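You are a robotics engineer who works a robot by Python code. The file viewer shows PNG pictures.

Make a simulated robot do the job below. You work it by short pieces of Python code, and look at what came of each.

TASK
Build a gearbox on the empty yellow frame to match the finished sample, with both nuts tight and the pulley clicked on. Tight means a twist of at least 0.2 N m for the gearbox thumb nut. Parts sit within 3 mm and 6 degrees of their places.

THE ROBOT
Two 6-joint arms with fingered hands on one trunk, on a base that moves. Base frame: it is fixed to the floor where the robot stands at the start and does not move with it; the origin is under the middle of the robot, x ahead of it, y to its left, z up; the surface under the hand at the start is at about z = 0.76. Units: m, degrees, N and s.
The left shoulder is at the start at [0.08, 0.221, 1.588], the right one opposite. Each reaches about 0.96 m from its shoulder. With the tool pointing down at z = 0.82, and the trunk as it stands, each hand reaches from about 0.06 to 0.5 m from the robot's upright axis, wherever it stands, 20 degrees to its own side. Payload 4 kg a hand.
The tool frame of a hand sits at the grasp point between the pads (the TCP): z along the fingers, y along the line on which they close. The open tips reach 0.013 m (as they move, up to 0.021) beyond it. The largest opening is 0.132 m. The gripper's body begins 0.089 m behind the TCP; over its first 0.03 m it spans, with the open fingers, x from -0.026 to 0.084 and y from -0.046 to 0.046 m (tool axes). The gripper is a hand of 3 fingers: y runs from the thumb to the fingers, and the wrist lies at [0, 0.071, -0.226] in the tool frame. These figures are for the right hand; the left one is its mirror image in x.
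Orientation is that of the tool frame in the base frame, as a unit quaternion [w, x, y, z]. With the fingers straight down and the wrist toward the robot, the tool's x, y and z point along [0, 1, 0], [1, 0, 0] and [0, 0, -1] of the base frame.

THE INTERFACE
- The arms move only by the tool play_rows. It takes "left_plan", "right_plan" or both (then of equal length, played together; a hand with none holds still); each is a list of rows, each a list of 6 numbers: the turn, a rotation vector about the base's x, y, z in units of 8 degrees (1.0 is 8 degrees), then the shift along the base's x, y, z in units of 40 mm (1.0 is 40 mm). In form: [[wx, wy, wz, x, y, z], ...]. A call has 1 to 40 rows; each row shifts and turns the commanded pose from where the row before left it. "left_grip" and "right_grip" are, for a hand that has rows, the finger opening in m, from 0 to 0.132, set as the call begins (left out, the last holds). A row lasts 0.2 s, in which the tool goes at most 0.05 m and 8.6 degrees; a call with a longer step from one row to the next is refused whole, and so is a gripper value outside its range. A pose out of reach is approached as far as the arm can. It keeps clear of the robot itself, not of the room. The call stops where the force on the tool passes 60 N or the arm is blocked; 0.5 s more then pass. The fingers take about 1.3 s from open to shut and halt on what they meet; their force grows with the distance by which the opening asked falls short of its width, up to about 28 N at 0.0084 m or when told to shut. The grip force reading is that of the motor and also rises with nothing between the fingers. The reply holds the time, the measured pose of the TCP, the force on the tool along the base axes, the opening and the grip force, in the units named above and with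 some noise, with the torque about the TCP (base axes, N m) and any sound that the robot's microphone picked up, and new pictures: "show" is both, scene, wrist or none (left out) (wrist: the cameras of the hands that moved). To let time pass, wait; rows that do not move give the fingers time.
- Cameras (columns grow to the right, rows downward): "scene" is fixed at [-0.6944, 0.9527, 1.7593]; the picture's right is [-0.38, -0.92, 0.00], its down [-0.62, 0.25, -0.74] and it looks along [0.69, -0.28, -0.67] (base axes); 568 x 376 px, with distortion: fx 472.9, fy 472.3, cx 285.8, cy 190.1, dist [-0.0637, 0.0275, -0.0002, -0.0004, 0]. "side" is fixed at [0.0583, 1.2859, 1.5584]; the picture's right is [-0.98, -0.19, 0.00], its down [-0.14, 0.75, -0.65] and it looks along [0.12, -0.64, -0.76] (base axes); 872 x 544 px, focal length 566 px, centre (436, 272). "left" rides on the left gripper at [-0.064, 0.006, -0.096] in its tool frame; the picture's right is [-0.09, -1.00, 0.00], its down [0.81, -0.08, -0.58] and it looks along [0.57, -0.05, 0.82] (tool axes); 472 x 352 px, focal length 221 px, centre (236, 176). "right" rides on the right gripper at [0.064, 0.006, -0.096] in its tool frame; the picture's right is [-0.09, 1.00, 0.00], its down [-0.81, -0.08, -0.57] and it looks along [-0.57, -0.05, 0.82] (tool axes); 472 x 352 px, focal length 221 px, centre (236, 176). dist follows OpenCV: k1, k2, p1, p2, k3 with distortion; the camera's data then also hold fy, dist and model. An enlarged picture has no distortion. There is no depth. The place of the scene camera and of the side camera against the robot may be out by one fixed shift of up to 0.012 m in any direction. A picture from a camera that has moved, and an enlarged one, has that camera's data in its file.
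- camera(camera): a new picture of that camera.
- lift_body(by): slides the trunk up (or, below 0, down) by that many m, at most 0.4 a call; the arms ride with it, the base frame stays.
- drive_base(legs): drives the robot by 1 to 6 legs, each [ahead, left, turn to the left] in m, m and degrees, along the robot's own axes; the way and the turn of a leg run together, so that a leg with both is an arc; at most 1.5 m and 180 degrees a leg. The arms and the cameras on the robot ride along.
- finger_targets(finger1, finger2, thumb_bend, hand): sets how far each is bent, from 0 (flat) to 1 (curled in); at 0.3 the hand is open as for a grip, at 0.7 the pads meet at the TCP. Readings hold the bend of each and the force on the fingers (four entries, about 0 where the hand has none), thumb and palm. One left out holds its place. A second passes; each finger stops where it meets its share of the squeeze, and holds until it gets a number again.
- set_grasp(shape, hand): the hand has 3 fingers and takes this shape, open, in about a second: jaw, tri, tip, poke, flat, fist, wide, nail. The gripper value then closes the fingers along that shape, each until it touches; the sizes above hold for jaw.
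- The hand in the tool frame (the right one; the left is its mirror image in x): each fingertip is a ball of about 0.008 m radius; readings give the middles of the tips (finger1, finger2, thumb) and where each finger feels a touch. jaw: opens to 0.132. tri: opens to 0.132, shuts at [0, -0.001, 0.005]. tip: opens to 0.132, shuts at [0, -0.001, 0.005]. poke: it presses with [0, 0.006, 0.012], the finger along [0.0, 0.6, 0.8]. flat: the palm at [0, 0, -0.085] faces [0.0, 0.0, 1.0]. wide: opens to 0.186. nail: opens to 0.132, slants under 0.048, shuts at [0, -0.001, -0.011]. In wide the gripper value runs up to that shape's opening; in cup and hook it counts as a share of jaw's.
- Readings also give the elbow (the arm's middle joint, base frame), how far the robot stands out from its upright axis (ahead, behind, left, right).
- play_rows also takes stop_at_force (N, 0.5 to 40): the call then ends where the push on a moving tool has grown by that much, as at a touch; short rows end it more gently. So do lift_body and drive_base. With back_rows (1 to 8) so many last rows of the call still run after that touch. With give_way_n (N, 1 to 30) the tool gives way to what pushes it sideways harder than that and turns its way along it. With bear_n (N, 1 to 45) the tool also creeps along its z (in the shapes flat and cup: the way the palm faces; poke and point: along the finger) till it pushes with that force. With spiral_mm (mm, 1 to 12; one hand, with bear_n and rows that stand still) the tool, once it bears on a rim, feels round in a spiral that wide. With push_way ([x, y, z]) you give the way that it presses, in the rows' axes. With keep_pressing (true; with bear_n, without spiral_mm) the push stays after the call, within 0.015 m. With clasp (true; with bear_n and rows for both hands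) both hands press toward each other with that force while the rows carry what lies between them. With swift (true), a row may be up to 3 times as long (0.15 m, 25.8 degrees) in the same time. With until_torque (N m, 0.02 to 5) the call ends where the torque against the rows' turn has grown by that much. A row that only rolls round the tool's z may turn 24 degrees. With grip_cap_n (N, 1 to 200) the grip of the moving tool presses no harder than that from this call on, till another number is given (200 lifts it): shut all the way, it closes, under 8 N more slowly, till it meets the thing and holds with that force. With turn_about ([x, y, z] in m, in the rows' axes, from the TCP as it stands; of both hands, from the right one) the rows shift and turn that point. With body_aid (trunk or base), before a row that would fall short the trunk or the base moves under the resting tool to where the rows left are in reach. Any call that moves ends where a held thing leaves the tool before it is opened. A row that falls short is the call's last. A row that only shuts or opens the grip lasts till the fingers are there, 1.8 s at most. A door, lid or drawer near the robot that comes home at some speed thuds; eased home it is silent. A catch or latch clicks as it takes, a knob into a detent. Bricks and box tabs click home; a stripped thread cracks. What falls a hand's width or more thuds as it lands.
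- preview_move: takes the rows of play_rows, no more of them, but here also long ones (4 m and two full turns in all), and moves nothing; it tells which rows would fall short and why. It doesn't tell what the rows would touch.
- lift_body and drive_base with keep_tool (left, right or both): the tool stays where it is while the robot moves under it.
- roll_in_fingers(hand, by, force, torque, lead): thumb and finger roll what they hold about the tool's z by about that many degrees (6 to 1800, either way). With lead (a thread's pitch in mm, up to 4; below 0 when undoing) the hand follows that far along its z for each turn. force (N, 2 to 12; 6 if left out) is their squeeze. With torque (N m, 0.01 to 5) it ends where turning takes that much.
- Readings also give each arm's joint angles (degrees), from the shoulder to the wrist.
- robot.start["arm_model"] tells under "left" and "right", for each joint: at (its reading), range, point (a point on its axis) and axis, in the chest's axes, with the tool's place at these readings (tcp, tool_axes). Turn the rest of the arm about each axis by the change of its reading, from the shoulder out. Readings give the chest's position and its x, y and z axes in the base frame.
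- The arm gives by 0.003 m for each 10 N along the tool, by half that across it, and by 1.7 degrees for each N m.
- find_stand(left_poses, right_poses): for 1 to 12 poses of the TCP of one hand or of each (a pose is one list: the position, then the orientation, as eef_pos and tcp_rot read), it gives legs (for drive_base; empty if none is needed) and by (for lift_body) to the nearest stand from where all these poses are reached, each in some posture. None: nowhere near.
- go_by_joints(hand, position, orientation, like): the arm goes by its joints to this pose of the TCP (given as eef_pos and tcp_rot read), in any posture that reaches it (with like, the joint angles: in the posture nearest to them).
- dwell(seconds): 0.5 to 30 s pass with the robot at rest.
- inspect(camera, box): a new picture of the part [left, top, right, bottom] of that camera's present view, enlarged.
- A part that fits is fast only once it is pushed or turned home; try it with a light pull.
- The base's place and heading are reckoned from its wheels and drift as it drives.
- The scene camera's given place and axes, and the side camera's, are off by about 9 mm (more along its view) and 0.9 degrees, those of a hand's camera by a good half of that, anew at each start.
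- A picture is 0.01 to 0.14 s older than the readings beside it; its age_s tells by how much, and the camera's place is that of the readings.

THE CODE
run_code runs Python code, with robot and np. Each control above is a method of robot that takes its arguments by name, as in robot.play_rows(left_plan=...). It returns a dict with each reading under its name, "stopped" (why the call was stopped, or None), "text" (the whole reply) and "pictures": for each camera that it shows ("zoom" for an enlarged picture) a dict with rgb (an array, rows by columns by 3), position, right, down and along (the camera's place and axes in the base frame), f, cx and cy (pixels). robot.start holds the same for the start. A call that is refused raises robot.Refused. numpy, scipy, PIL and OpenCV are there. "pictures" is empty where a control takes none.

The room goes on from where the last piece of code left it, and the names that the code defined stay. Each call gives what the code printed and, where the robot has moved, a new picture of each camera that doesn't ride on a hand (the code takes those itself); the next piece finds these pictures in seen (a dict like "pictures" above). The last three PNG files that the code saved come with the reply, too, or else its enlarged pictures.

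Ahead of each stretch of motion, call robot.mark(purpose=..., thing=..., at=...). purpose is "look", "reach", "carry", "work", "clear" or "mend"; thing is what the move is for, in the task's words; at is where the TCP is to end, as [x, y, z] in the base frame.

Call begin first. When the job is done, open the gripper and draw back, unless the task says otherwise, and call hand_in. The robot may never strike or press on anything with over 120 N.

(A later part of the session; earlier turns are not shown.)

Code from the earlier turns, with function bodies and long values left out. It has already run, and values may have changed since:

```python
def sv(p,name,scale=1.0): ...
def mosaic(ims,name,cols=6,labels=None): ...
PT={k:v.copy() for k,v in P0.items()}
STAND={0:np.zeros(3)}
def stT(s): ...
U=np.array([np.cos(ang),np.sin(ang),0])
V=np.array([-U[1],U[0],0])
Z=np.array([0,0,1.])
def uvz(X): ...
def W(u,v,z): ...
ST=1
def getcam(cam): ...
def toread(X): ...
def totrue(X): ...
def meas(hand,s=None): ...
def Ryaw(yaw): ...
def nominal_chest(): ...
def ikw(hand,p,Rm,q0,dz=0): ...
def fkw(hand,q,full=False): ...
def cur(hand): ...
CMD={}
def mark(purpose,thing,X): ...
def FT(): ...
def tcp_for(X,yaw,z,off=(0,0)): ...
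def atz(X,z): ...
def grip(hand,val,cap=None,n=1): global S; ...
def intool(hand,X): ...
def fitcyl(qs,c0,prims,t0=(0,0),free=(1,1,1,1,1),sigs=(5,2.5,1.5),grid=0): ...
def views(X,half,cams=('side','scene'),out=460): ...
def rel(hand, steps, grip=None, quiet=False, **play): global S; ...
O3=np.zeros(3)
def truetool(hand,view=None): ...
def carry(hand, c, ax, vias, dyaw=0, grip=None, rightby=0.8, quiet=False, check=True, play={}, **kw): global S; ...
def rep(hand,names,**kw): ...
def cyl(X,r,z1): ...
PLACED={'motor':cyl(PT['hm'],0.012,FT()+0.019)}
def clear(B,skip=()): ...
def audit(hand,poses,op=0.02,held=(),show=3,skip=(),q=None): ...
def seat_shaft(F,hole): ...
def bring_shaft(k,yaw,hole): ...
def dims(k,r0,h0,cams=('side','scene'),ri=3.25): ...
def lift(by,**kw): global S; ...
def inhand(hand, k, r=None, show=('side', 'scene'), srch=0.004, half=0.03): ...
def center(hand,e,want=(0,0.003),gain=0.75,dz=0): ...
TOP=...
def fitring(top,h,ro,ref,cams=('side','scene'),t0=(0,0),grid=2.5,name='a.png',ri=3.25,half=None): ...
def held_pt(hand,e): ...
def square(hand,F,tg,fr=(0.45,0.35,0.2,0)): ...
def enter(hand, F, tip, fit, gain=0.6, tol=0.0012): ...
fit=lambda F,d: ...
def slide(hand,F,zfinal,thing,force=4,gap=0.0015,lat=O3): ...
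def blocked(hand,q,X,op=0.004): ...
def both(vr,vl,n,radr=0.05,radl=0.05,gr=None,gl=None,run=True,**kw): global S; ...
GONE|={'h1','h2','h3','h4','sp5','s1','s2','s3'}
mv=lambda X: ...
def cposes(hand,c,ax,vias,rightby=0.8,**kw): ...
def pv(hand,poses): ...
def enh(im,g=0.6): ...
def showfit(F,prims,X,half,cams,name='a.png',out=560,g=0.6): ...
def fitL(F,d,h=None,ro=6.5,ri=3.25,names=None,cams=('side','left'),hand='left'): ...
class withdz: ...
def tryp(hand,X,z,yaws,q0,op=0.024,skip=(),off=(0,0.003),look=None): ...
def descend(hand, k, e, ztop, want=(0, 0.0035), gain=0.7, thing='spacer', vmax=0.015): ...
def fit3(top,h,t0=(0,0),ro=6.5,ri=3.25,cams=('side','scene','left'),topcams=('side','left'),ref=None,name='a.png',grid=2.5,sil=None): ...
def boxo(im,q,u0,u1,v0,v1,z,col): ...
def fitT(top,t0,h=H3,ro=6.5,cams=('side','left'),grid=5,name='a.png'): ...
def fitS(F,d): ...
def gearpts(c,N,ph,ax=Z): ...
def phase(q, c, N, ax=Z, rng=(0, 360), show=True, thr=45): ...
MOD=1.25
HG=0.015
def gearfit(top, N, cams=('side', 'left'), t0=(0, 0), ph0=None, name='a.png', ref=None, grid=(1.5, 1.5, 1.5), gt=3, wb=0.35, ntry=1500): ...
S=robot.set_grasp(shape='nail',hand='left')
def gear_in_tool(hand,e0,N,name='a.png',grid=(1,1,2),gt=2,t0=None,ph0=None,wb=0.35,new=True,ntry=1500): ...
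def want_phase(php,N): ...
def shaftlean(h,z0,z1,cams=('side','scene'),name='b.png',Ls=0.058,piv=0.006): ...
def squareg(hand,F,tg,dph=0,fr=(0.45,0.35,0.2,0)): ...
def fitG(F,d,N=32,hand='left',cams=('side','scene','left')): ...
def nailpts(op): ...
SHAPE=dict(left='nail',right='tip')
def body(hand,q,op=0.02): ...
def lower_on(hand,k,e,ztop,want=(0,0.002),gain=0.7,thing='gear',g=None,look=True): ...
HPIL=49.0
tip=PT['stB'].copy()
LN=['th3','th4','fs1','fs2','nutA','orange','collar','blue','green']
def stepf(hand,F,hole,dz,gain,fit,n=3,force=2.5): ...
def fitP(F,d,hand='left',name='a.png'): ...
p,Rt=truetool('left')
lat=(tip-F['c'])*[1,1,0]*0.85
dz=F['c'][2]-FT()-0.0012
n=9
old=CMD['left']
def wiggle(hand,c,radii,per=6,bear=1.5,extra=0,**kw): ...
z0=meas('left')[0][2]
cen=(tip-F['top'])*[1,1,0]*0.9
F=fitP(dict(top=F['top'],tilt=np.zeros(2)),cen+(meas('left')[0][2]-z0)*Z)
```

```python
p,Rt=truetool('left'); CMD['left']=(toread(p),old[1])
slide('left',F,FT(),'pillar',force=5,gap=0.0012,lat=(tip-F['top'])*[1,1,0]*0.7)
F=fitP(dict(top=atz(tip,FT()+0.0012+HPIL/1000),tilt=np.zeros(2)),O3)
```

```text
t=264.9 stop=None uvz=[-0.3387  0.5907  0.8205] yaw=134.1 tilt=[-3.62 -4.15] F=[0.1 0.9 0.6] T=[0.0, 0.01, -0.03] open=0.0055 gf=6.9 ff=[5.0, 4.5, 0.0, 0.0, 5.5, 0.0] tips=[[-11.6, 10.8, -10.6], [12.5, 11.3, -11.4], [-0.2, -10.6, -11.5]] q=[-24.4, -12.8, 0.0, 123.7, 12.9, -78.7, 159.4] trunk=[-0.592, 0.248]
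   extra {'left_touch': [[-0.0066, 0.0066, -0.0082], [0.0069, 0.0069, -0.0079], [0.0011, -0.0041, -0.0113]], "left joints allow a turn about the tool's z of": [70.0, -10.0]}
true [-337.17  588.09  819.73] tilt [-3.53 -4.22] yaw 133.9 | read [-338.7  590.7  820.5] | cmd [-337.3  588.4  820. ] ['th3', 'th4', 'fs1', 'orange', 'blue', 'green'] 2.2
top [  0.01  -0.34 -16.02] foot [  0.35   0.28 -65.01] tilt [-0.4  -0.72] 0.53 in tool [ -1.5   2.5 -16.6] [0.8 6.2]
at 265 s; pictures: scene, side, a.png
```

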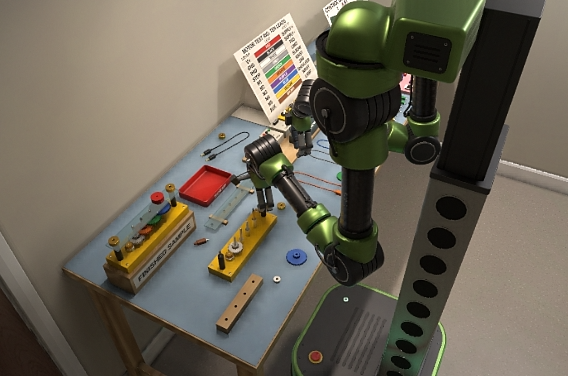

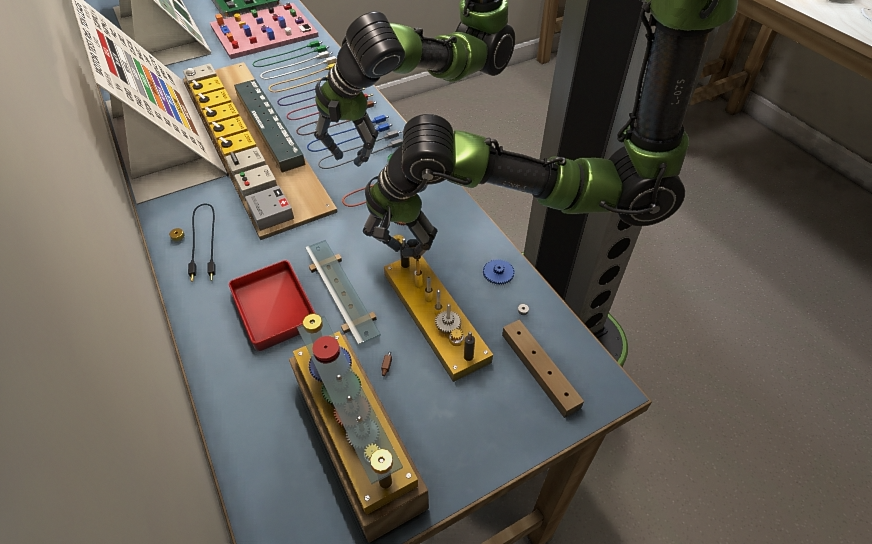

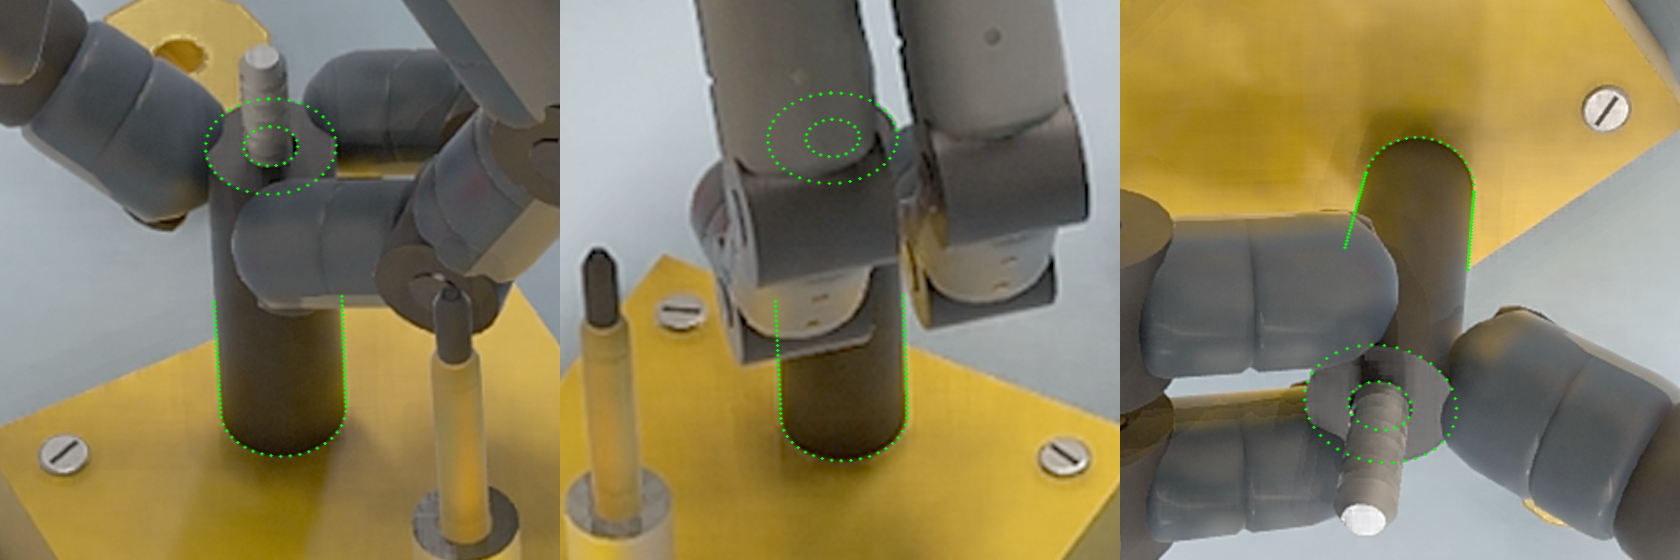

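```python
PLACED['pilB']=cyl(PT['stB'],0.008,FT()+0.049)
SHAPE['right']='nail'
qr=np.array(S['right_joint angles']); print(qr)
def scan(hand,X,z,yaws,op=0.02,skip=()):
    out=[]
    for y in yaws:
        P=toread(atz(X,z)); c,A=nominal_chest(); w=A.T@(P+Ryaw(y)@[0,0.071,-0.226]-c); az=np.degrees(np.arctan2(w[1]+0.22,w[0]-0.075))
        q,e1=ikw(hand,P,Ryaw(y),[-az,-10,0,115,-25,-70,-130] if False else QG(az))
        if e1==0: out.append((y,q.round().astype(int).tolist(),clear(body(hand,q,op),('table',)+tuple(skip))[:2]))
    return out
def QG(az): return [-az*np.sign(1),-10,0,115,qr[4],qr[5],qr[6]]
for dz in(0,0.06,0.1):
    with withdz(dz):
        print('dz',dz)
        for k,z,ys in(('orange',0.765,(140,160,180)),('green',0.765,(90,110,130,150)),('blue',0.765,(160,180,200)),('collar',0.76,(180,200)),('nutA',0.765,(160,180)),('nutB',0.765,(90,110,130,150)),('pulley',0.76,(20,50,80)),('h2',0.87,(180,)),('stA',0.88,(180,200)),('stB',0.88,(170,))):
            print('  ',k,scan('right',PT[k],z,ys,skip=(k,)))
```

```text
[ -23.8  -14.6    0.   133.7  -35.9  -96.9 -128. ]
dz 0
   orange [(140, [-48, -17, 0, 117, -40, -97, -97], (42, 'nutA')), (160, [-47, -21, 0, 120, -37, -83, -113], (49, 'nutA')), (180, [-44, -24, 0, 122, -29, -70, -132], (40, 'nutA'))]
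   green [(90, [-21, -33, 0, 127, -39, -107, -76], (92, 'orange')), (110, [-23, -37, 0, 129, -40, -94, -89], (100, 'orange')), (130, [-22, -41, 0, 131, -39, -79, -104], (115, 'orange')), (150, [-16, -45, 0, 132, -32, -61, -125], (107, 'rig'))]
   blue [(160, [-78, 3, 0, 97, -41, -104, -90], (45, 'frame')), (180, [-78, -1, 0, 101, -39, -91, -106], (41, 'frame')), (200, [-77, -4, 0, 105, -33, -79, -123], (45, 'frame'))]
   collar [(180, [-79, 14, 0, 83, -39, -89, -102], (13, 'rack')), (200, [-78, 10, 0, 88, -34, -77, -120], (-3, 'rack'))]
   nutA [(160, [-49, -9, 0, 110, -37, -86, -113], (25, 'frame')), (180, [-47, -12, 0, 113, -29, -73, -131], (18, 'orange'))]
   nutB [(110, [-6, 45, 0, 33, -41, -72, -93], (11, 'wall')), (130, [-5, 38, 0, 46, -36, -63, -114], (9, 'wall')), (150, [-3, 33, 0, 53, -26, -55, -138], (-5, 'wall'))]
   pulley [(20, [50, 1, 0, 98, -40, -111, -80], (81, 'rig')), (50, [49, -4, 0, 104, -40, -92, -103], (91, 'rig')), (80, [52, -9, 0, 109, -30, -74, -130], (113, 'rig'))]
   h2 [(180, [-61, 16, 0, 98, -34, -92, -127], (30, 'sh2'))]
   stA [(180, [-66, 30, 0, 79, -36, -90, -120], (47, 'pilA')), (200, [-65, 27, 0, 84, -27, -81, -138], (47, 'pilA'))]
   stB [(170, [-53, 4, 0, 116, -35, -98, -129], (39, 'sh4'))]
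dz 0.06
   orange [(140, [-48, -17, 0, 107, -40, -89, -91], (42, 'nutA')), (160, [-47, -21, 0, 110, -38, -75, -107], (49, 'nutA')), (180, [-44, -24, 0, 112, -31, -61, -127], (40, 'nutA'))]
   green [(90, [-21, -32, 0, 116, -37, -100, -70], (92, 'orange')), (110, [-23, -35, 0, 118, -40, -87, -83], (100, 'orange')), (130, [-22, -39, 0, 120, -40, -72, -98], (115, 'orange')), (150, [-16, -42, 0, 121, -35, -54, -119], (107, 'rig'))]
   blue [(160, [-78, 3, 0, 87, -40, -96, -84], (45, 'frame')), (180, [-78, -1, 0, 91, -39, -83, -99], (41, 'frame')), (200, [-77, -4, 0, 95, -35, -71, -117], (45, 'frame'))]
   collar [(180, [-79, 15, 0, 72, -40, -81, -96], (13, 'rack')), (200, [-78, 11, 0, 77, -36, -69, -114], (-3, 'rack'))]
   nutA [(160, [-49, -9, 0, 100, -38, -78, -107], (25, 'frame')), (180, [-47, -12, 0, 103, -31, -65, -126], (18, 'orange'))]
   nutB [(150, [-3, 38, 0, 34, -32, -42, -129], (-5, 'wall'))]
   pulley [(20, [50, 2, 0, 88, -38, -103, -74], (81, 'rig')), (50, [49, -4, 0, 94, -40, -85, -97], (91, 'rig')), (80, [52, -9, 0, 99, -32, -65, -124], (113, 'rig'))]
   h2 [(180, [-61, 14, 0, 91, -35, -84, -121], (30, 'sh2'))]
   stA [(180, [-66, 28, 0, 71, -36, -83, -114], (47, 'pilA')), (200, [-65, 25, 0, 76, -28, -73, -134], (47, 'pilA'))]
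   stB [(170, [-53, 1, 0, 109, -35, -90, -123], (39, 'sh4'))]
dz 0.1
   orange [(140, [-49, -16, 0, 99, -40, -84, -87], (42, 'nutA')), (160, [-47, -19, 0, 102, -39, -70, -103], (49, 'nutA')), (180, [-44, -22, 0, 104, -33, -56, -123], (40, 'nutA'))]
   green [(90, [-21, -30, 0, 109, -37, -95, -66], (92, 'orange')), (110, [-23, -34, 0, 110, -40, -82, -79], (100, 'orange')), (130, [-22, -37, 0, 112, -42, -67, -94], (115, 'orange')), (150, [-16, -40, 0, 113, -38, -50, -115], (107, 'rig'))]
   blue [(160, [-78, 4, 0, 79, -39, -91, -79], (45, 'frame')), (180, [-78, 0, 0, 84, -40, -78, -95], (41, 'frame')), (200, [-77, -3, 0, 87, -36, -65, -113], (45, 'frame'))]
   collar [(180, [-79, 16, 0, 62, -41, -75, -91], (13, 'rack')), (200, [-78, 12, 0, 68, -38, -63, -109], (-3, 'rack'))]
   nutA [(160, [-49, -8, 0, 93, -39, -73, -102], (25, 'frame')), (180, [-47, -11, 0, 95, -33, -59, -122], (18, 'orange'))]
   nutB []
   pulley [(20, [50, 3, 0, 80, -38, -97, -69], (81, 'rig')), (50, [49, -3, 0, 86, -40, -79, -93], (91, 'rig')), (80, [52, -8, 0, 92, -34, -59, -120], (113, 'rig'))]
   h2 [(180, [-61, 14, 0, 85, -35, -79, -117], (30, 'sh2'))]
   stA [(180, [-66, 28, 0, 64, -37, -77, -110], (47, 'pilA')), (200, [-65, 25, 0, 70, -29, -67, -130], (47, 'pilA'))]
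   stB [(170, [-53, 0, 0, 104, -35, -84, -119], (39, 'sh4'))]
at 265 s; pictures: none, as the robot has not moved
```

```python
def armB(hand,q,op=0.02):
    B=body(hand,q,op); _,_,pts=fkw(hand,q,True); return B+[(totrue(pts[1]+(pts[3]-pts[1])*t),0.058) for t in(0,.2,.4,.6,.8)]
def gap(B1,B2): return round(min(np.linalg.norm(a-b)-r-s for a,r in B1 for b,s in B2)*1000)
RP={}
for k,z,y in(('collar',0.76,175),('collar',0.86,175),('blue',0.765,180),('stA',0.84,180),('stA',0.84,150),('h2',0.81,180)):
    RP[k,z,y]=armB('right',ikw('right',toread(atz(PT[k],z)),Ryaw(y),[-70,10,0,95,-35,-85,-110])[0])
for X,y in((W(-0.92,0.30,0.9),200),(W(-0.95,0.42,0.9),200),(W(-1.0,0.40,0.9),200),(W(-1.0,0.30,0.9),210),(W(-0.95,0.52,0.9),195),(W(-0.9,0.6,0.9),185)):
    q,e1=ikw('left',toread(X),Ryaw(y),[70,5,0,105,30,-85,130]); B=armB('left',q)
    print(uvz(X),y,q.round(),e1,[gap(B,b) for b in RP.values()],[blocked('left',q,PT[k]+0.03*Z) for k in('stA','h4','collar')])
```

```text
[-0.92  0.3   0.9 ] 200 [  98.   10.    0.  112.   41. -107.  120.] 0.0 [-10, -12, 64, 113, 116, 135] [[(297, 35), (132, 22)], [(304, 29), (116, 34)], [(169, 29), (42, 29)]]
[-0.95  0.42  0.9 ] 200 [ 82.  14.   0. 107.  35. -98. 130.] 0.0 [-9, -21, 79, 88, 94, 123] [[(232, 29), (96, 26)], [(283, 29), (89, 35)], [(148, 29), (2, 29)]]
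[-1.   0.4  0.9] 200 [ 85.  20.   0.  97.  36. -97. 126.] 0.0 [32, 4, 118, 98, 100, 145] [[(249, 29), (115, 25)], [(302, 29), (80, 34)], [(168, 29), (-8, 29)]]
[-1.   0.3  0.9] 210 [ 96.  19.   0.  99.  36. -98. 125.] 0.0 [38, 11, 118, 121, 126, 162] [[(275, 29), (151, 29)], [(328, 29), (99, 34)], [(193, 29), (24, 29)]]
[-0.95  0.52  0.9 ] 195 [ 70.  18.   0. 101.  32. -93. 134.] 0.0 [-2, -24, 92, 62, 61, 109] [[(206, 29), (58, 25)], [(258, 29), (59, 35)], [(125, 29), (-37, 29)]]
[-0.9  0.6  0.9] 185 [ 59.  18.   0. 101.  32. -93. 134.] 0.0 [-15, -38, 80, 36, 37, 83] [[(175, 22), (20, 25)], [(228, 22), (43, 35)], [(100, 29), (-47, 29)]]
at 265 s; pictures: none, as the robot has not moved
```

```python
RP={}
for k,z,y in(('collar',0.76,150),('collar',0.82,150),('collar',0.76,170),('collar',0.82,170),('blue',0.765,180),('stA',0.84,180)):
    q,e1=ikw('right',toread(atz(PT[k],z)),Ryaw(y),[-70,10,0,95,-35,-85,-110]); RP[k,z,y]=armB('right',q); print(k,z,y,q.round(),e1,clear(body('right',q,0.024),('table','collar')))
for X,y in((W(-1.0,0.30,0.9),210),(W(-1.04,0.30,0.9),215),(W(-1.04,0.36,0.9),210),(W(-1.04,0.30,0.9),235)):
    q,e1=ikw('left',toread(X),Ryaw(y),[70,5,0,105,30,-85,130]); B=armB('left',q)
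    print(uvz(X),y,q.round(),e1,[gap(B,b) for b in RP.values()],[blocked('left',q,PT[k]+0.03*Z) for k in('stA','h4','collar')])
```

```text
collar 0.76 150 [ -79.   20.    0.   74.  -39. -106.  -78.] 0.0 (27, 'rack', 10)
collar 0.82 150 [ -79.   20.    0.   84.  -41. -113.  -84.] 0.0 (49, 'rack', 10)
collar 0.76 170 [-80.  16.   0.  80. -40. -94. -94.] 0.0 (20, 'rack', 10)
collar 0.82 170 [ -80.   16.    0.   89.  -41. -102. -100.] 0.0 (45, 'rack', 10)
blue 0.765 180 [ -78.   -1.    0.  101.  -39.  -91. -106.] 0.0 (-9, 'blue', 0)
stA 0.84 180 [ -66.   29.    0.   74.  -36.  -85. -116.] 0.0 (7, 'stA', 10)
[-1.   0.3  0.9] 210 [ 96.  19.   0.  99.  36. -98. 125.] 0.0 [22, 11, 34, 19, 118, 121] [[(275, 29), (151, 29)], [(328, 29), (99, 34)], [(193, 29), (24, 29)]]
[-1.04  0.3   0.9 ] 215 [ 95.  24.   0.  91.  34. -93. 128.] 0.0 [47, 29, 61, 39, 142, 128] [[(287, 29), (140, 29)], [(341, 29), (90, 34)], [(207, 29), (18, 29)]]
[-1.04  0.36  0.9 ] 210 [ 89.  24.   0.  91.  33. -92. 129.] 0.0 [39, 20, 55, 33, 141, 114] [[(268, 29), (121, 29)], [(323, 29), (79, 34)], [(189, 29), (-2, 29)]]
[-1.04  0.3   0.9 ] 235 [ 94.  21.   0.  96.  24. -84. 146.] 0.0 [29, 15, 43, 25, 127, 119] [[(274, 29), (140, 29)], [(328, 29), (92, 34)], [(193, 29), (15, 29)]]
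at 265 s; pictures: none, as the robot has not moved
```

```python
c0=cur('left'); YO=140
VL=[(atz(c0[:3],0.895),c0[3]),(W(-0.50,0.625,0.905),158),(W(-0.72,0.60,0.905),180),(W(-1.03,0.31,0.90),212)]
go_=tcp_for(PT['orange'],YO,PT['orange'][2]+0.012,(0,0.002)); cr=cur('right'); print(uvz(cr[:3]),cr[3])
VR=[(atz(go_,0.86),YO),(go_,YO)]
both(VR,VL,23,radr=0.04,radl=[0.02,0.08,0.12],gr=0.021,run=False)
```

```text
[-0.1089  0.5877  0.875 ] 140.10393603982195
0 [ -25  -14    0  134  -36  -98 -127] 0.0 (59, 'rig', 10) [-24 -12   0 126  13 -82 160] 0.0 (0, 'stB', 10) arms 80
2 [ -28  -15    0  134  -37  -99 -124] 0.0 (63, 'rig', 11) [-18  -9   0 134  14 -92 161] 0.0 (39, 'sh4', 5) arms 96
4 [ -32  -15    0  133  -38 -101 -122] 0.0 (68, 'rig', 11) [ -4 -10   0 136  15 -93 159] 0.0 (61, 'sh3', 0) arms 159
6 [ -35  -15    0  133  -40 -103 -119] 0.0 (71, 'rig', 12) [ 11  -9   0 135  17 -93 155] 0.0 (59, 'stA', 5) arms 218
8 [ -39  -15    0  133  -41 -104 -116] 0.0 (76, 'rig', 12) [ 26  -7   0 133  20 -94 150] 0.0 (67, 'stA', 0) arms 225
10 [ -42  -15    0  132  -41 -106 -114] 0.0 (83, 'rig', 12) [ 39  -4   0 130  23 -95 146] 0.0 (112, 'sampletop', 12) arms 208
12 [ -45  -15    0  130  -42 -107 -111] 0.0 (81, 'orange', 5) [ 52  -2   0 127  27 -96 141] 0.0 (130, 'rack', 0) arms 199
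14 [ -47  -15    0  129  -42 -106 -108] 0.0 (69, 'orange', 5) [ 65   1   0 124  30 -98 137] 0.0 (144, 'table', 29) arms 201
16 [ -48  -15    0  126  -42 -105 -105] 0.0 (53, 'orange', 10) [ 76   6   0 118  33 -99 133] 0.0 (149, 'table', 29) arms 218
18 [ -48  -16    0  124  -41 -103 -103] 0.0 (38, 'orange', 10) [ 85  12   0 110  34 -98 130] 0.0 (161, 'table', 29) arms 249
20 [ -48  -17    0  122  -41 -101 -101] 0.0 (22, 'orange', 10) [ 92  19   0  99  35 -96 128] 0.0 (182, 'table', 29) arms 282
22 [ -48  -17    0  121  -41 -100 -100] 0.0 (14, 'orange', 10) [ 95  23   0  93  35 -94 127] 0.0 (197, 'table', 29) arms 299
[[ 0.   8. ]
 [ 5.9 40.6]] every row is in reach
left fingertips at the last pose, as now bent (base frame): [[-0.429, 0.992, 0.91], [-0.406, 0.985, 0.91], [-0.41, 1.009, 0.911]]
right fingertips at the last pose, as now bent (base frame): [[0.259, 0.488, 0.783], [0.259, 0.512, 0.783], [0.3, 0.5, 0.784]]
at 265 s; pictures: scene, side
```

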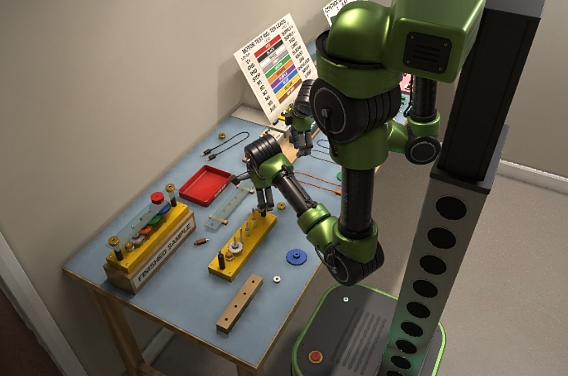

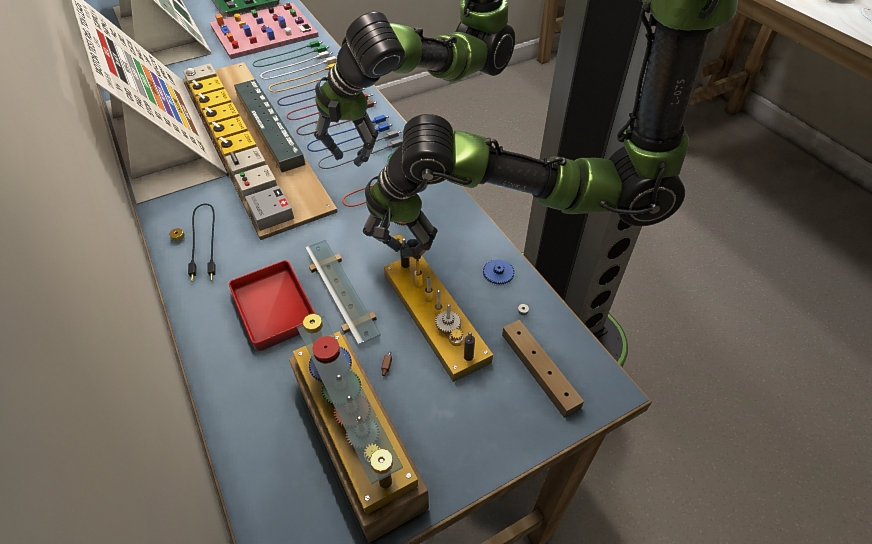

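```python
mark('clear','pillar',W(-1.03,0.31,0.90))
grip('left',0.022)
mark('reach','orange gear',go_)
S=robot.set_grasp(shape='nail',hand='right')
both(VR,VL,23,radr=0.04,radl=[0.02,0.08,0.12],gr=0.020)
tip=PT['h1']
e2,F=gear_in_tool('right',intool('right',PT['orange']) if getcam('right') else None,36,gt=0.3,grid=(2,2,2),ph0=-0.2,ntry=1500,new=True)
print(pv('right',[(CMD['right'][0]-0.026*Z,CMD['right'][1])]))
```

```text
t=266.0 stop=None uvz=[-0.3386  0.5912  0.8208] yaw=134.1 tilt=[-3.62 -4.15] F=[ 0.2  1.2 -0.4] T=[0.01, -0.03, -0.03] open=0.0218 gf=0.0 ff=[0.1, 0.0, 0.1, 0.0, 0.0, 0.0] tips=[[-11.7, 18.7, -11.3], [12.0, 19.1, -10.0], [-0.1, -20.3, -12.5]] q=[-24.4, -12.7, 0.0, 123.6, 12.9, -78.8, 159.4] trunk=[-0.592, 0.248]
   extra {'left_mean force': [0.08, 0.53, 0.15], 'right_mean force': [0.32, -0.05, -0.14], "left joints allow a turn about the tool's z of": [70.0, -10.0]}
t=272.8 stop=None uvz=[-0.2062  0.5317  0.7875] yaw=140.3 tilt=[0.46 0.04] F=[0.4 0.5 0.9] T=[0.0, 0.0, -0.02] open=0.0204 gf=0.0 ff=[0.1, 0.0, 0.1, 0.0, 0.1, 0.1] tips=[[12.5, 18.1, -11.5], [-11.8, 17.1, -10.3], [-0.2, -19.2, -12.1]] q=[-48.0, -16.8, 0.0, 120.5, -41.0, -99.1, -100.6] trunk=[-0.592, 0.248]
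   extra {"left joints allow a turn about the tool's z of": [40.0, -40.0], "right joints allow a turn about the tool's z of": [20.0, -60.0]}
t=272.8 stop=None uvz=[-1.0302  0.3114  0.8992] yaw=212.2 tilt=[0.25 0.06] F=[-0.1 -0.  -0.6] T=[0.0, -0.01, 0.02] open=0.0218 gf=0.0 ff=[0.0, 0.0, 0.0, 0.0, 0.0, 0.1] tips=[[-11.7, 18.7, -11.3], [12.0, 19.1, -10.0], [-0.1, -20.3, -12.5]] q=[94.7, 22.5, 0.0, 94.1, 35.0, -94.6, 127.1] trunk=[-0.592, 0.248]
   extra {"left joints allow a turn about the tool's z of": [40.0, -40.0], "right joints allow a turn about the tool's z of": [20.0, -60.0]}
top [  0.81  -4.52 -11.5 ] foot [  0.84  -4.57 -26.5 ] tilt [-0.11  0.18] phase -0.17 0.934
   in tool [ 3.46  3.05 11.49] axis in tool [ 0.05 -0.48]
every row is in reach
at 273 s; pictures: scene, side, a.png
```

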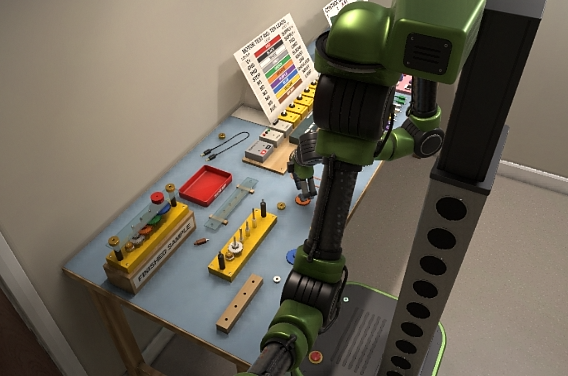

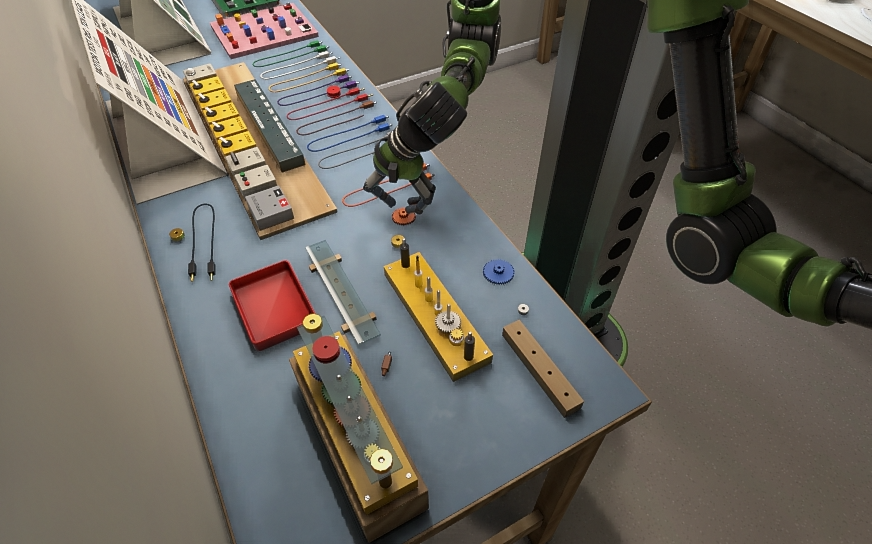

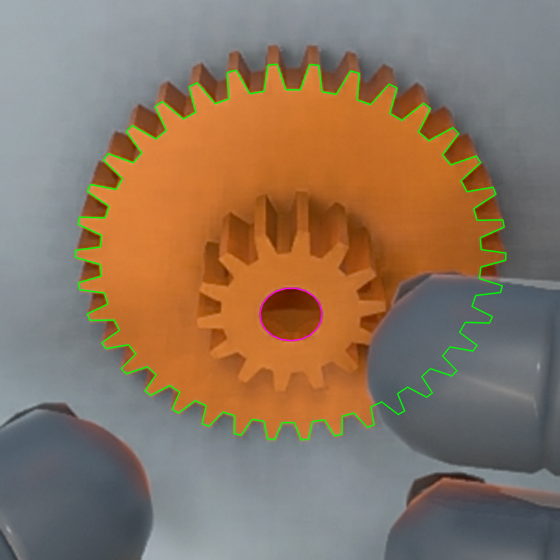

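```python
def tips(hs=('h1','h2','h3','h4')):
    ims=[]
    for h in hs:
        tp=[('circ',0,0.9),('sil',-2.5,-10,2.25),('front',-10.6,3)] if h=='h4' else [('circ',0,1.5),('sil',-2.5,-7,3),('front',-2.5,3)]
        g=atz(PT[h],TOP[h][2]); qt=views(g-0.004*Z,0.011,out=260); Ft=fitcyl(qt,g,tp,free=(1,1,0,0,0),sigs=(3,2),grid=2.6); ims+=Ft['ims']
        TOP[h]=Ft['c'].copy(); PT['t'+h]=Ft['c'].copy(); print(h,(uvz(Ft['c']-PT[h])*1000).round(2),round(Ft['score'],2))
    mosaic(ims,'b.png',4)
tips()
def pinphase(h,ztop):
    out=[];ims=[]
    c=atz(PT[h]+(TOP[h]-PT[h])*(ztop+0.006)/(TOP[h][2]-FT()+0.006),FT()+ztop)
    for cam in('side','scene'):
        q=views(c,0.014,(cam,),out=400)[0]; ph,amp,im=phase(q,c,14); out.append((ph,amp)); ims.append(im)
    sv(np.hstack(ims),'c.png'); z=sum(a*a*np.exp(1j*14*np.radians(p)) for p,a in out); ph=np.degrees(np.angle(z))/14; print('pinion',h,np.round(out,2).tolist(),round(ph,2)); return ph
PHP=pinphase('h1',0.0256)
def seat_nails(hand,e,N,ph,thing):
    Rt=stT(STAND[ST])[0]@CMD[hand][1]; d=Rt@np.array([e[0]-0,e[1]-0.0017,0])*0.9; d[2]=-(e[2]+0.0105)
    mark('reach',thing,cur(hand)[:3]+d-0.002*Z)
    rel(hand,[(d*[0.7,0.7,0.3],O3),(d*[0.3,0.3,0.35],O3),(d*[0,0,0.25],O3),(d*[0,0,0.1],O3),(O3,O3)])
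    return gear_in_tool(hand,np.array([0,0.0017,-0.0105]),N,gt=0.3,grid=(1.8,1.8,1.5),ph0=ph,ntry=800)
e2,F=seat_nails('right',e2,36,F['ph'],'orange gear')
```

```text
h1 [ 0.29 -1.12 57.96] 0.55
h2 [ 1.09 -0.58 58.  ] 0.58
h3 [-0.31 -0.14 57.8 ] 0.61
h4 [ 0.16  0.88 74.1 ] 0.52
pinion h1 [[11.5, 0.13], [11.02, 0.04]] 11.45
t=273.9 stop=None uvz=[-0.2049  0.5274  0.7657] yaw=140.3 tilt=[0.46 0.04] F=[-1.4 -0.1  0.2] T=[0.0, -0.02, -0.01] open=0.0204 gf=0.1 ff=[0.0, 0.1, 0.0, 0.0, 0.0, 0.0] tips=[[12.5, 18.1, -11.5], [-11.8, 17.1, -10.3], [-0.2, -19.2, -12.1]] q=[-48.5, -17.8, 0.0, 117.6, -40.7, -96.5, -97.8] trunk=[-0.592, 0.248]
   extra {"right joints allow a turn about the tool's z of": [30.0, -60.0]}
top [-1.01 -0.39 10.22] foot [-0.89 -0.4  -4.78] tilt [-0.45  0.05] phase -0.15 0.769
   in tool [ -0.5    0.87 -10.23] axis in tool [-0.2  -0.13]
at 274 s; pictures: scene, side, b.png, c.png, a.png
```

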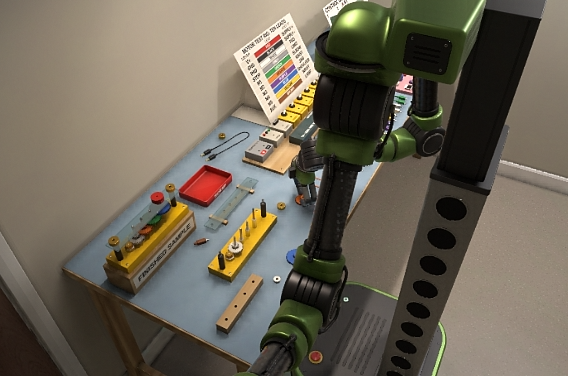

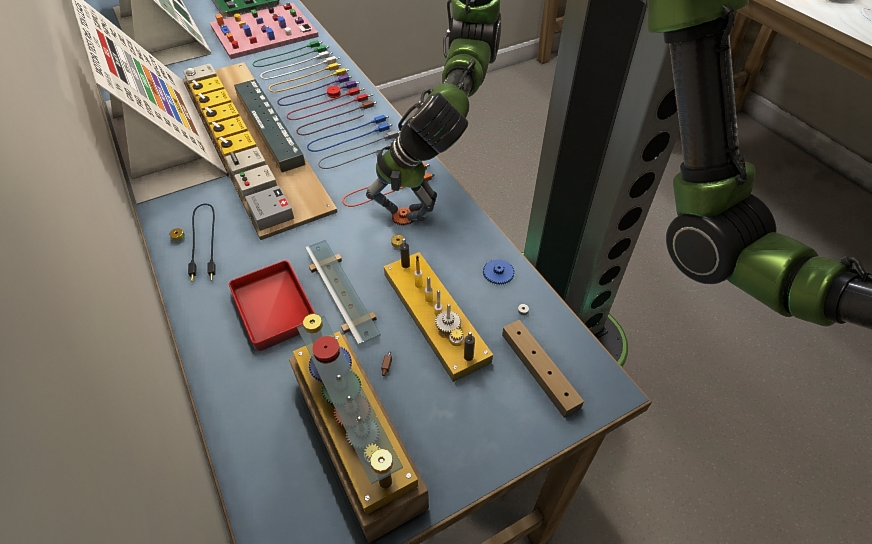

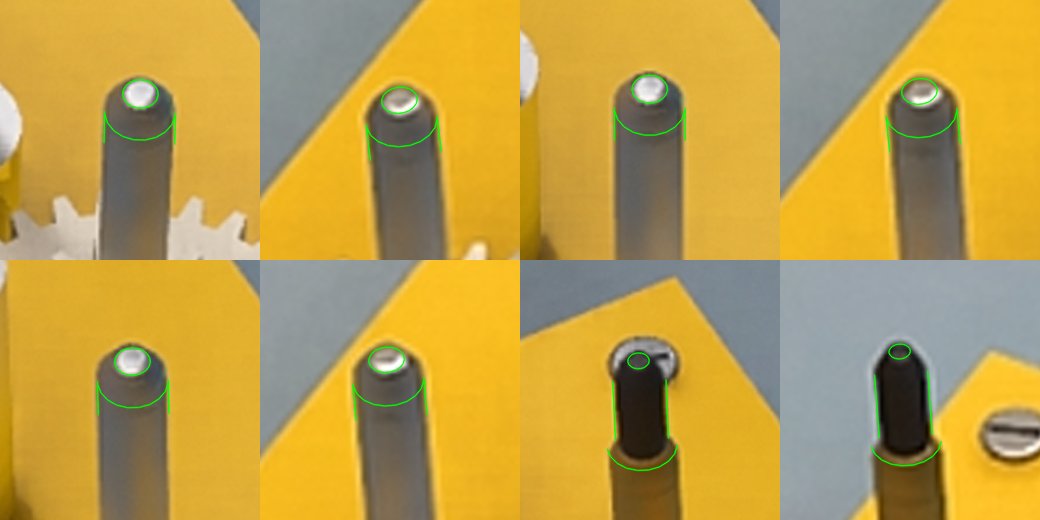

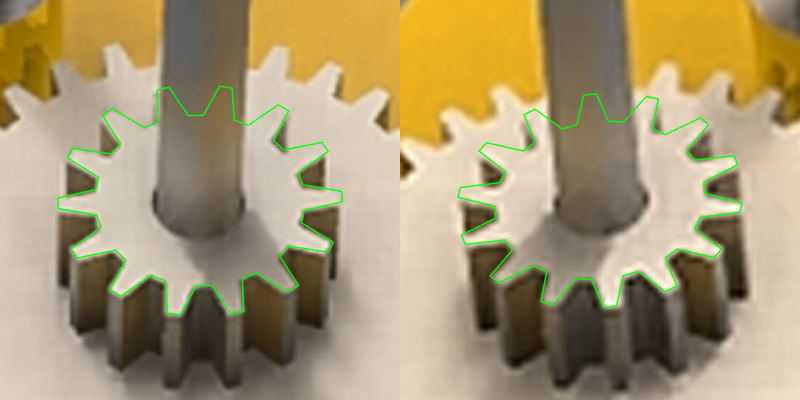

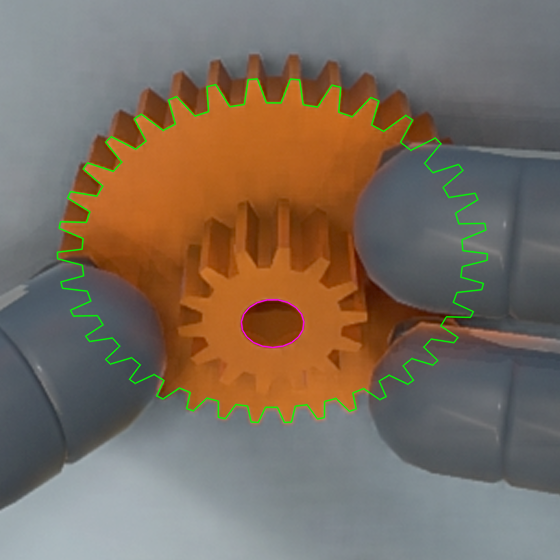

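```python
def pick_gear(hand,e,N,ph,thing,dest):
    old=CMD[hand]
    rel(hand,[(O3,O3)]*5,bear_n=3)
    rel(hand,[(O3,O3)],grip=0.0,bear_n=2.5,grip_cap_n=6)
    e2,F=gear_in_tool(hand,np.array([e[0],0.0017,-0.0128]),N,gt=2,grid=(1.8,1.8,1.5),ph0=ph,ntry=1200)
    p,Rt=truetool(hand); CMD[hand]=(toread(p),old[1]); return e2,F
e2,F=pick_gear('right',e2,36,F['ph'],'orange gear',TOP['h2'])
```

```text
t=275.1 stop=None uvz=[-0.204   0.5287  0.7645] yaw=140.4 tilt=[0.66 0.29] F=[-0.4 -0.7  4. ] T=[0.0, -0.03, 0.0] open=0.0201 gf=0.0 ff=[0.0, 0.1, 0.0, 0.1, 3.7, 0.0] tips=[[12.5, 18.1, -11.5], [-11.8, 17.1, -10.3], [1.0, -17.4, -12.8]] q=[-48.5, -17.7, 0.0, 117.2, -40.8, -96.2, -97.5] trunk=[-0.592, 0.248]
   extra {'left_mean force': [-0.11, -0.05, 0.02], 'right_mean force': [0.17, -0.28, 1.5], 'right_touch': [None, None, [0.0009, -0.0167, -0.0025]], "right joints allow a turn about the tool's z of": [30.0, -60.0]}
t=276.4 stop=None uvz=[-0.2041  0.5283  0.7646] yaw=140.3 tilt=[0.55 0.28] F=[-0.3 -0.4  1.9] T=[-0.04, 0.0, 0.02] open=0.0066 gf=5.8 ff=[1.8, 2.3, 0.0, 0.1, 4.9, 0.0] tips=[[12.2, 8.0, -10.6], [-11.9, 13.8, -11.5], [-0.3, -13.1, -11.4]] q=[-48.5, -17.8, 0.0, 117.3, -40.7, -96.2, -97.5] trunk=[-0.592, 0.248]
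   extra {'right_touch': [[0.0062, 0.0048, -0.0097], [-0.0063, 0.0076, -0.0061], [-0.0003, -0.007, -0.0085]], "right joints allow a turn about the tool's z of": [30.0, -60.0]}
top [-2.48 -1.02 12.  ] foot [-2.38 -1.04 -3.  ] tilt [-0.37  0.05] phase -1.8 0.708
   in tool [ -1.21   2.24 -12.03] axis in tool [-0.07 -0.4 ]
at 276 s; pictures: scene, side, a.png
```

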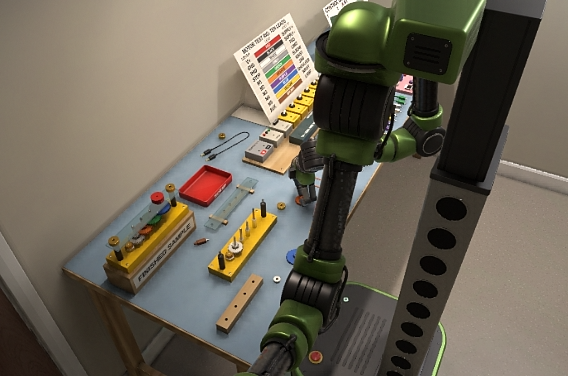

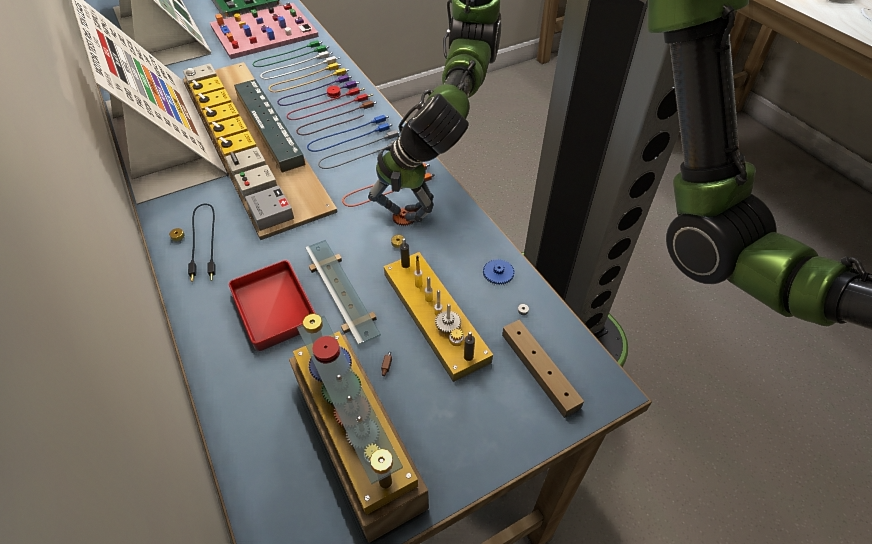

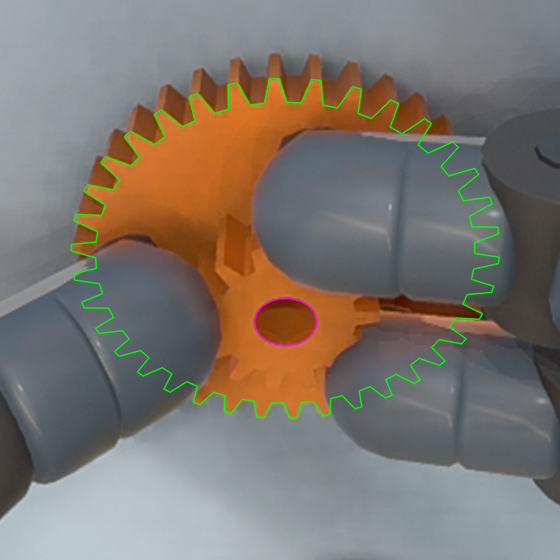

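```python
mark('carry','orange gear',TOP['h2']+0.008*Z); GONE.add('orange')
rel('right',[(0.004*Z,O3),(0.008*Z,O3),(0.008*Z,O3),(0.006*Z,O3)])
e2,F=gear_in_tool('right',e2,36,gt=4,grid=(1.5,1.5,2),ntry=2500)
```

```text
t=277.7 stop=None uvz=[-0.2039  0.5278  0.7896] yaw=140.3 tilt=[0.33 0.15] F=[-0.2 -0.5 -0.1] T=[0.0, -0.02, -0.01] open=0.0065 gf=4.2 ff=[2.6, 2.8, 0.0, 0.0, 4.8, 0.1] tips=[[12.3, 8.9, -10.6], [-12.0, 13.9, -9.9], [-0.2, -12.4, -12.1]] q=[-48.3, -17.5, 0.0, 121.3, -41.1, -99.4, -100.5] trunk=[-0.591, 0.249]
   extra {'right_touch': [[0.006, 0.0046, -0.0084], [-0.007, 0.0078, -0.007], [0.0, -0.0059, -0.0105]], "right joints allow a turn about the tool's z of": [20.0, -60.0]}
top [-3.1  -1.41 11.89] foot [-2.71 -1.57 -3.1 ] tilt [-1.49  0.6 ] phase -2.59 0.656
   in tool [ -1.44   2.97 -11.92] axis in tool [-1.29  0.04]
at 278 s; pictures: scene, side, a.png
```

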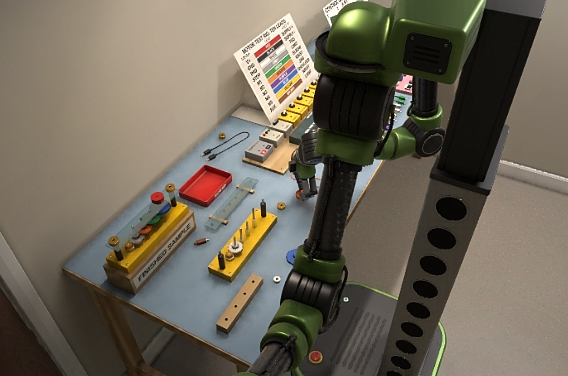

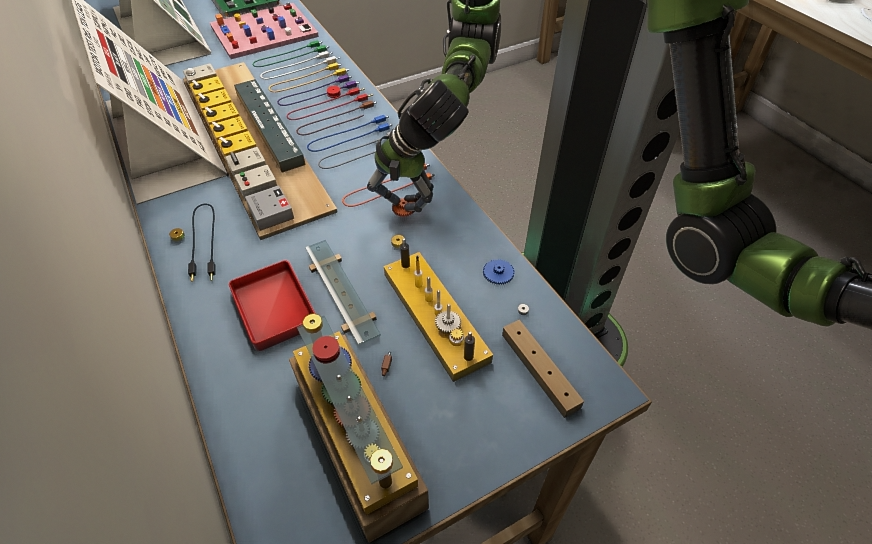

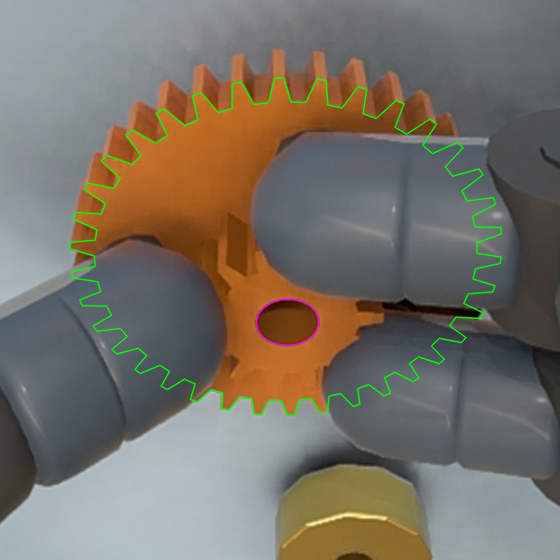

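```python
def carry_gear(hand,e,F,N,h,hprev,php,zp,vias,yawgoal,rad,run=True):
    global tip,WP
    tip=TOP[h]; voff=((TOP[hprev]-PT[hprev])@V)*(zp+0.006)/(TOP[hprev][2]-FT()+0.006)
    WP=want_phase(php+np.degrees(voff/0.00875),N); y0=cur(hand)[3]; dy=WP-F['ph']; dy+=round((yawgoal-y0-dy)/(360/N))*360/N
    c=held_pt(hand,e)-HG*F['ax']; Vs=[(x if x is not None else c,f*dy) for x,f in vias]+[(tip+0.03*Z,dy),(tip+0.0045*Z,dy)]
    print('want phase',round(WP,2),'turn',round(dy,2))
    if not run:
        P=cposes(hand,c,F['ax'],Vs,rad=rad,vmax=0.038); print(len(P),pv(hand,P)); R_=N*MOD/2000-0.002
        audit(hand,P,0.006,held=[((e[0]+R_*np.cos(a),e[1]+R_*np.sin(a),0.0),0.004) for a in np.linspace(0,2*np.pi,16,endpoint=False)],show=1); return
    carry(hand,c,F['ax'],Vs,rad=rad,vmax=0.038)
    p,Rt=rep(hand,LN,minscore=0.4,srch=0.005,show='b.png')
    return gearfit(p+Rt@e,N,('side','scene',hand),grid=(1.2,1.2,1.2),gt=2,ph0=WP,ntry=800)
LN=['th1','th3','fs3','fs4','stA','collar','blue','motor2','SnA','SnB','Spul']
c=held_pt('right',e2)-HG*F['ax']
VO=[(atz(c,0.85)+0.01*V,0.05),(W(-0.33,0.58,0.895),0.5)]
carry_gear('right',e2,F,36,'h2','h1',PHP,0.0255,VO,186,[0.04,0.06,0.02],run=False)
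```

```text
want phase 1.95 turn 44.54
11 every row is in reach
0 [-0.204  0.53   0.808] [ -47  -16    0  123  -41 -101 -103] dq 3 0.0 (47, 'table', 0) (41, 'table', 15) other arm 287
1 [-0.211  0.537  0.842] [ -47  -14    0  127  -41 -104 -109] dq 6 0.0 (77, 'nutA', 5) (68, 'nutA', 8) other arm 274
2 [-0.236  0.549  0.864] [ -48   -9    0  127  -41 -106 -114] dq 5 0.0 (87, 'stB', 5) (81, 'stB', 8) other arm 252
3 [-0.268  0.561  0.876] [ -50   -5    0  125  -40 -105 -118] dq 5 0.0 (61, 'stB', 5) (52, 'stB', 8) other arm 234
4 [-0.301  0.572  0.886] [ -52    0    0  122  -39 -105 -122] dq 5 0.0 (44, 'stB', 5) (34, 'stB', 8) other arm 217
5 [-0.336  0.58   0.891] [ -54    4    0  118  -38 -103 -124] dq 4 0.0 (41, 'stB', 10) (35, 'stB', 11) other arm 202
6 [-0.372  0.585  0.891] [ -56    7    0  114  -36 -100 -126] dq 5 0.0 (33, 'sh4', 5) (26, 'sh4', 9) other arm 186
7 [-0.408  0.588  0.886] [ -58   11    0  109  -34  -96 -128] dq 5 0.0 (28, 'sh4', 0) (20, 'sh4', 15) other arm 172
8 [-0.444  0.59   0.88 ] [ -59   14    0  103  -32  -92 -130] dq 6 0.0 (37, 'sh3', 0) (30, 'sh3', 0) other arm 161
9 [-0.459  0.591  0.863] [ -60   15    0   99  -31  -88 -130] dq 4 0.0 (22, 'sh2', 10) (16, 'sh3', 0) other arm 162
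10 [-0.459  0.591  0.852] [ -60   14    0   98  -31  -87 -129] dq 1 0.0 (12, 'sh2', 10) (8, 'sh3', 0) other arm 166
at 278 s; pictures: scene, side
```

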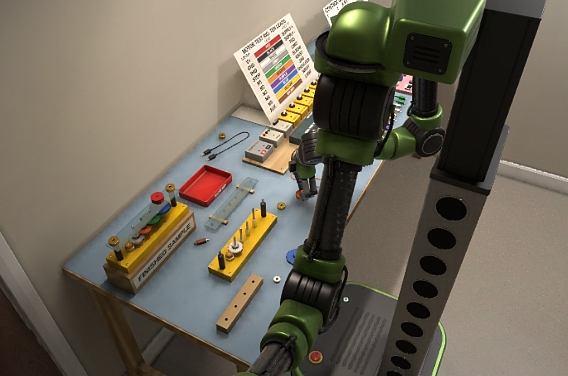

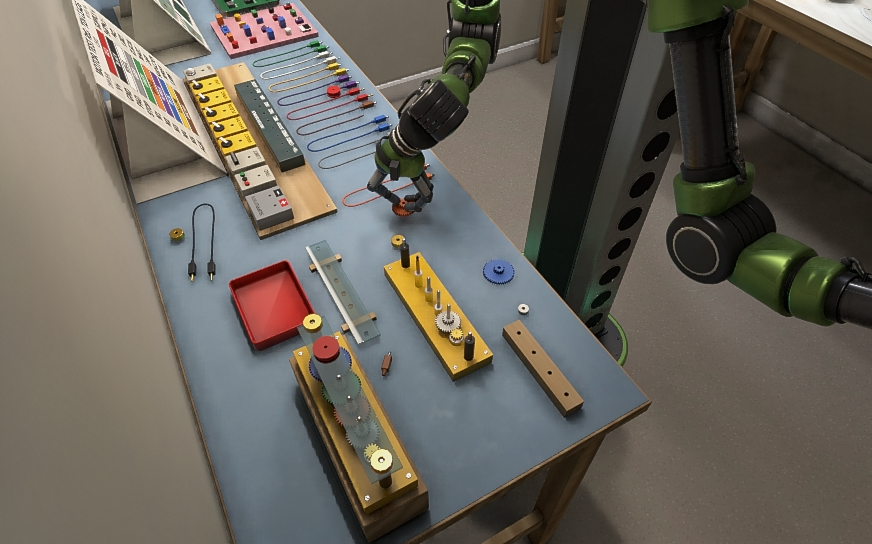

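```python
E=e2.copy()
F=carry_gear('right',e2,F,36,'h2','h1',PHP,0.0255,VO,186,[0.04,0.06,0.02])
```

```text
want phase 1.95 turn 44.54
11 rows; off target mm [-0.2  0.7 -1.6]
t=280.4 stop=None uvz=[-0.4592  0.5915  0.8505] yaw=184.9 tilt=[-1.28 -0.28] F=[-0.7  0.1  0. ] T=[0.04, 0.0, 0.0] open=0.0065 gf=4.3 ff=[3.1, 4.5, 0.0, 0.0, 5.3, 0.1] tips=[[12.3, 8.9, -10.6], [-12.0, 14.9, -11.3], [-0.2, -12.4, -12.1]] q=[-60.1, 13.4, 0.0, 98.9, -31.2, -86.5, -129.4] trunk=[-0.591, 0.249]
   extra {'right_touch': [[0.006, 0.0044, -0.0086], [-0.0067, 0.0081, -0.0046], [0.0016, -0.0047, -0.0098]], "right joints allow a turn about the tool's z of": [50.0, -40.0]}
true [-459.28  591.86  852.64] tilt [-1.22  0.05] yaw 185.04 | read [-459.2  591.5  850.5] | cmd [-459.   590.8  852.1] ['stA', 'collar', 'blue'] 1.7
top [-0.4   0.94 19.34] foot [-0.99  1.48  4.36] tilt [ 2.23 -2.08] phase 1.19 0.39
at 280 s; pictures: scene, side, b.png, a.png
```

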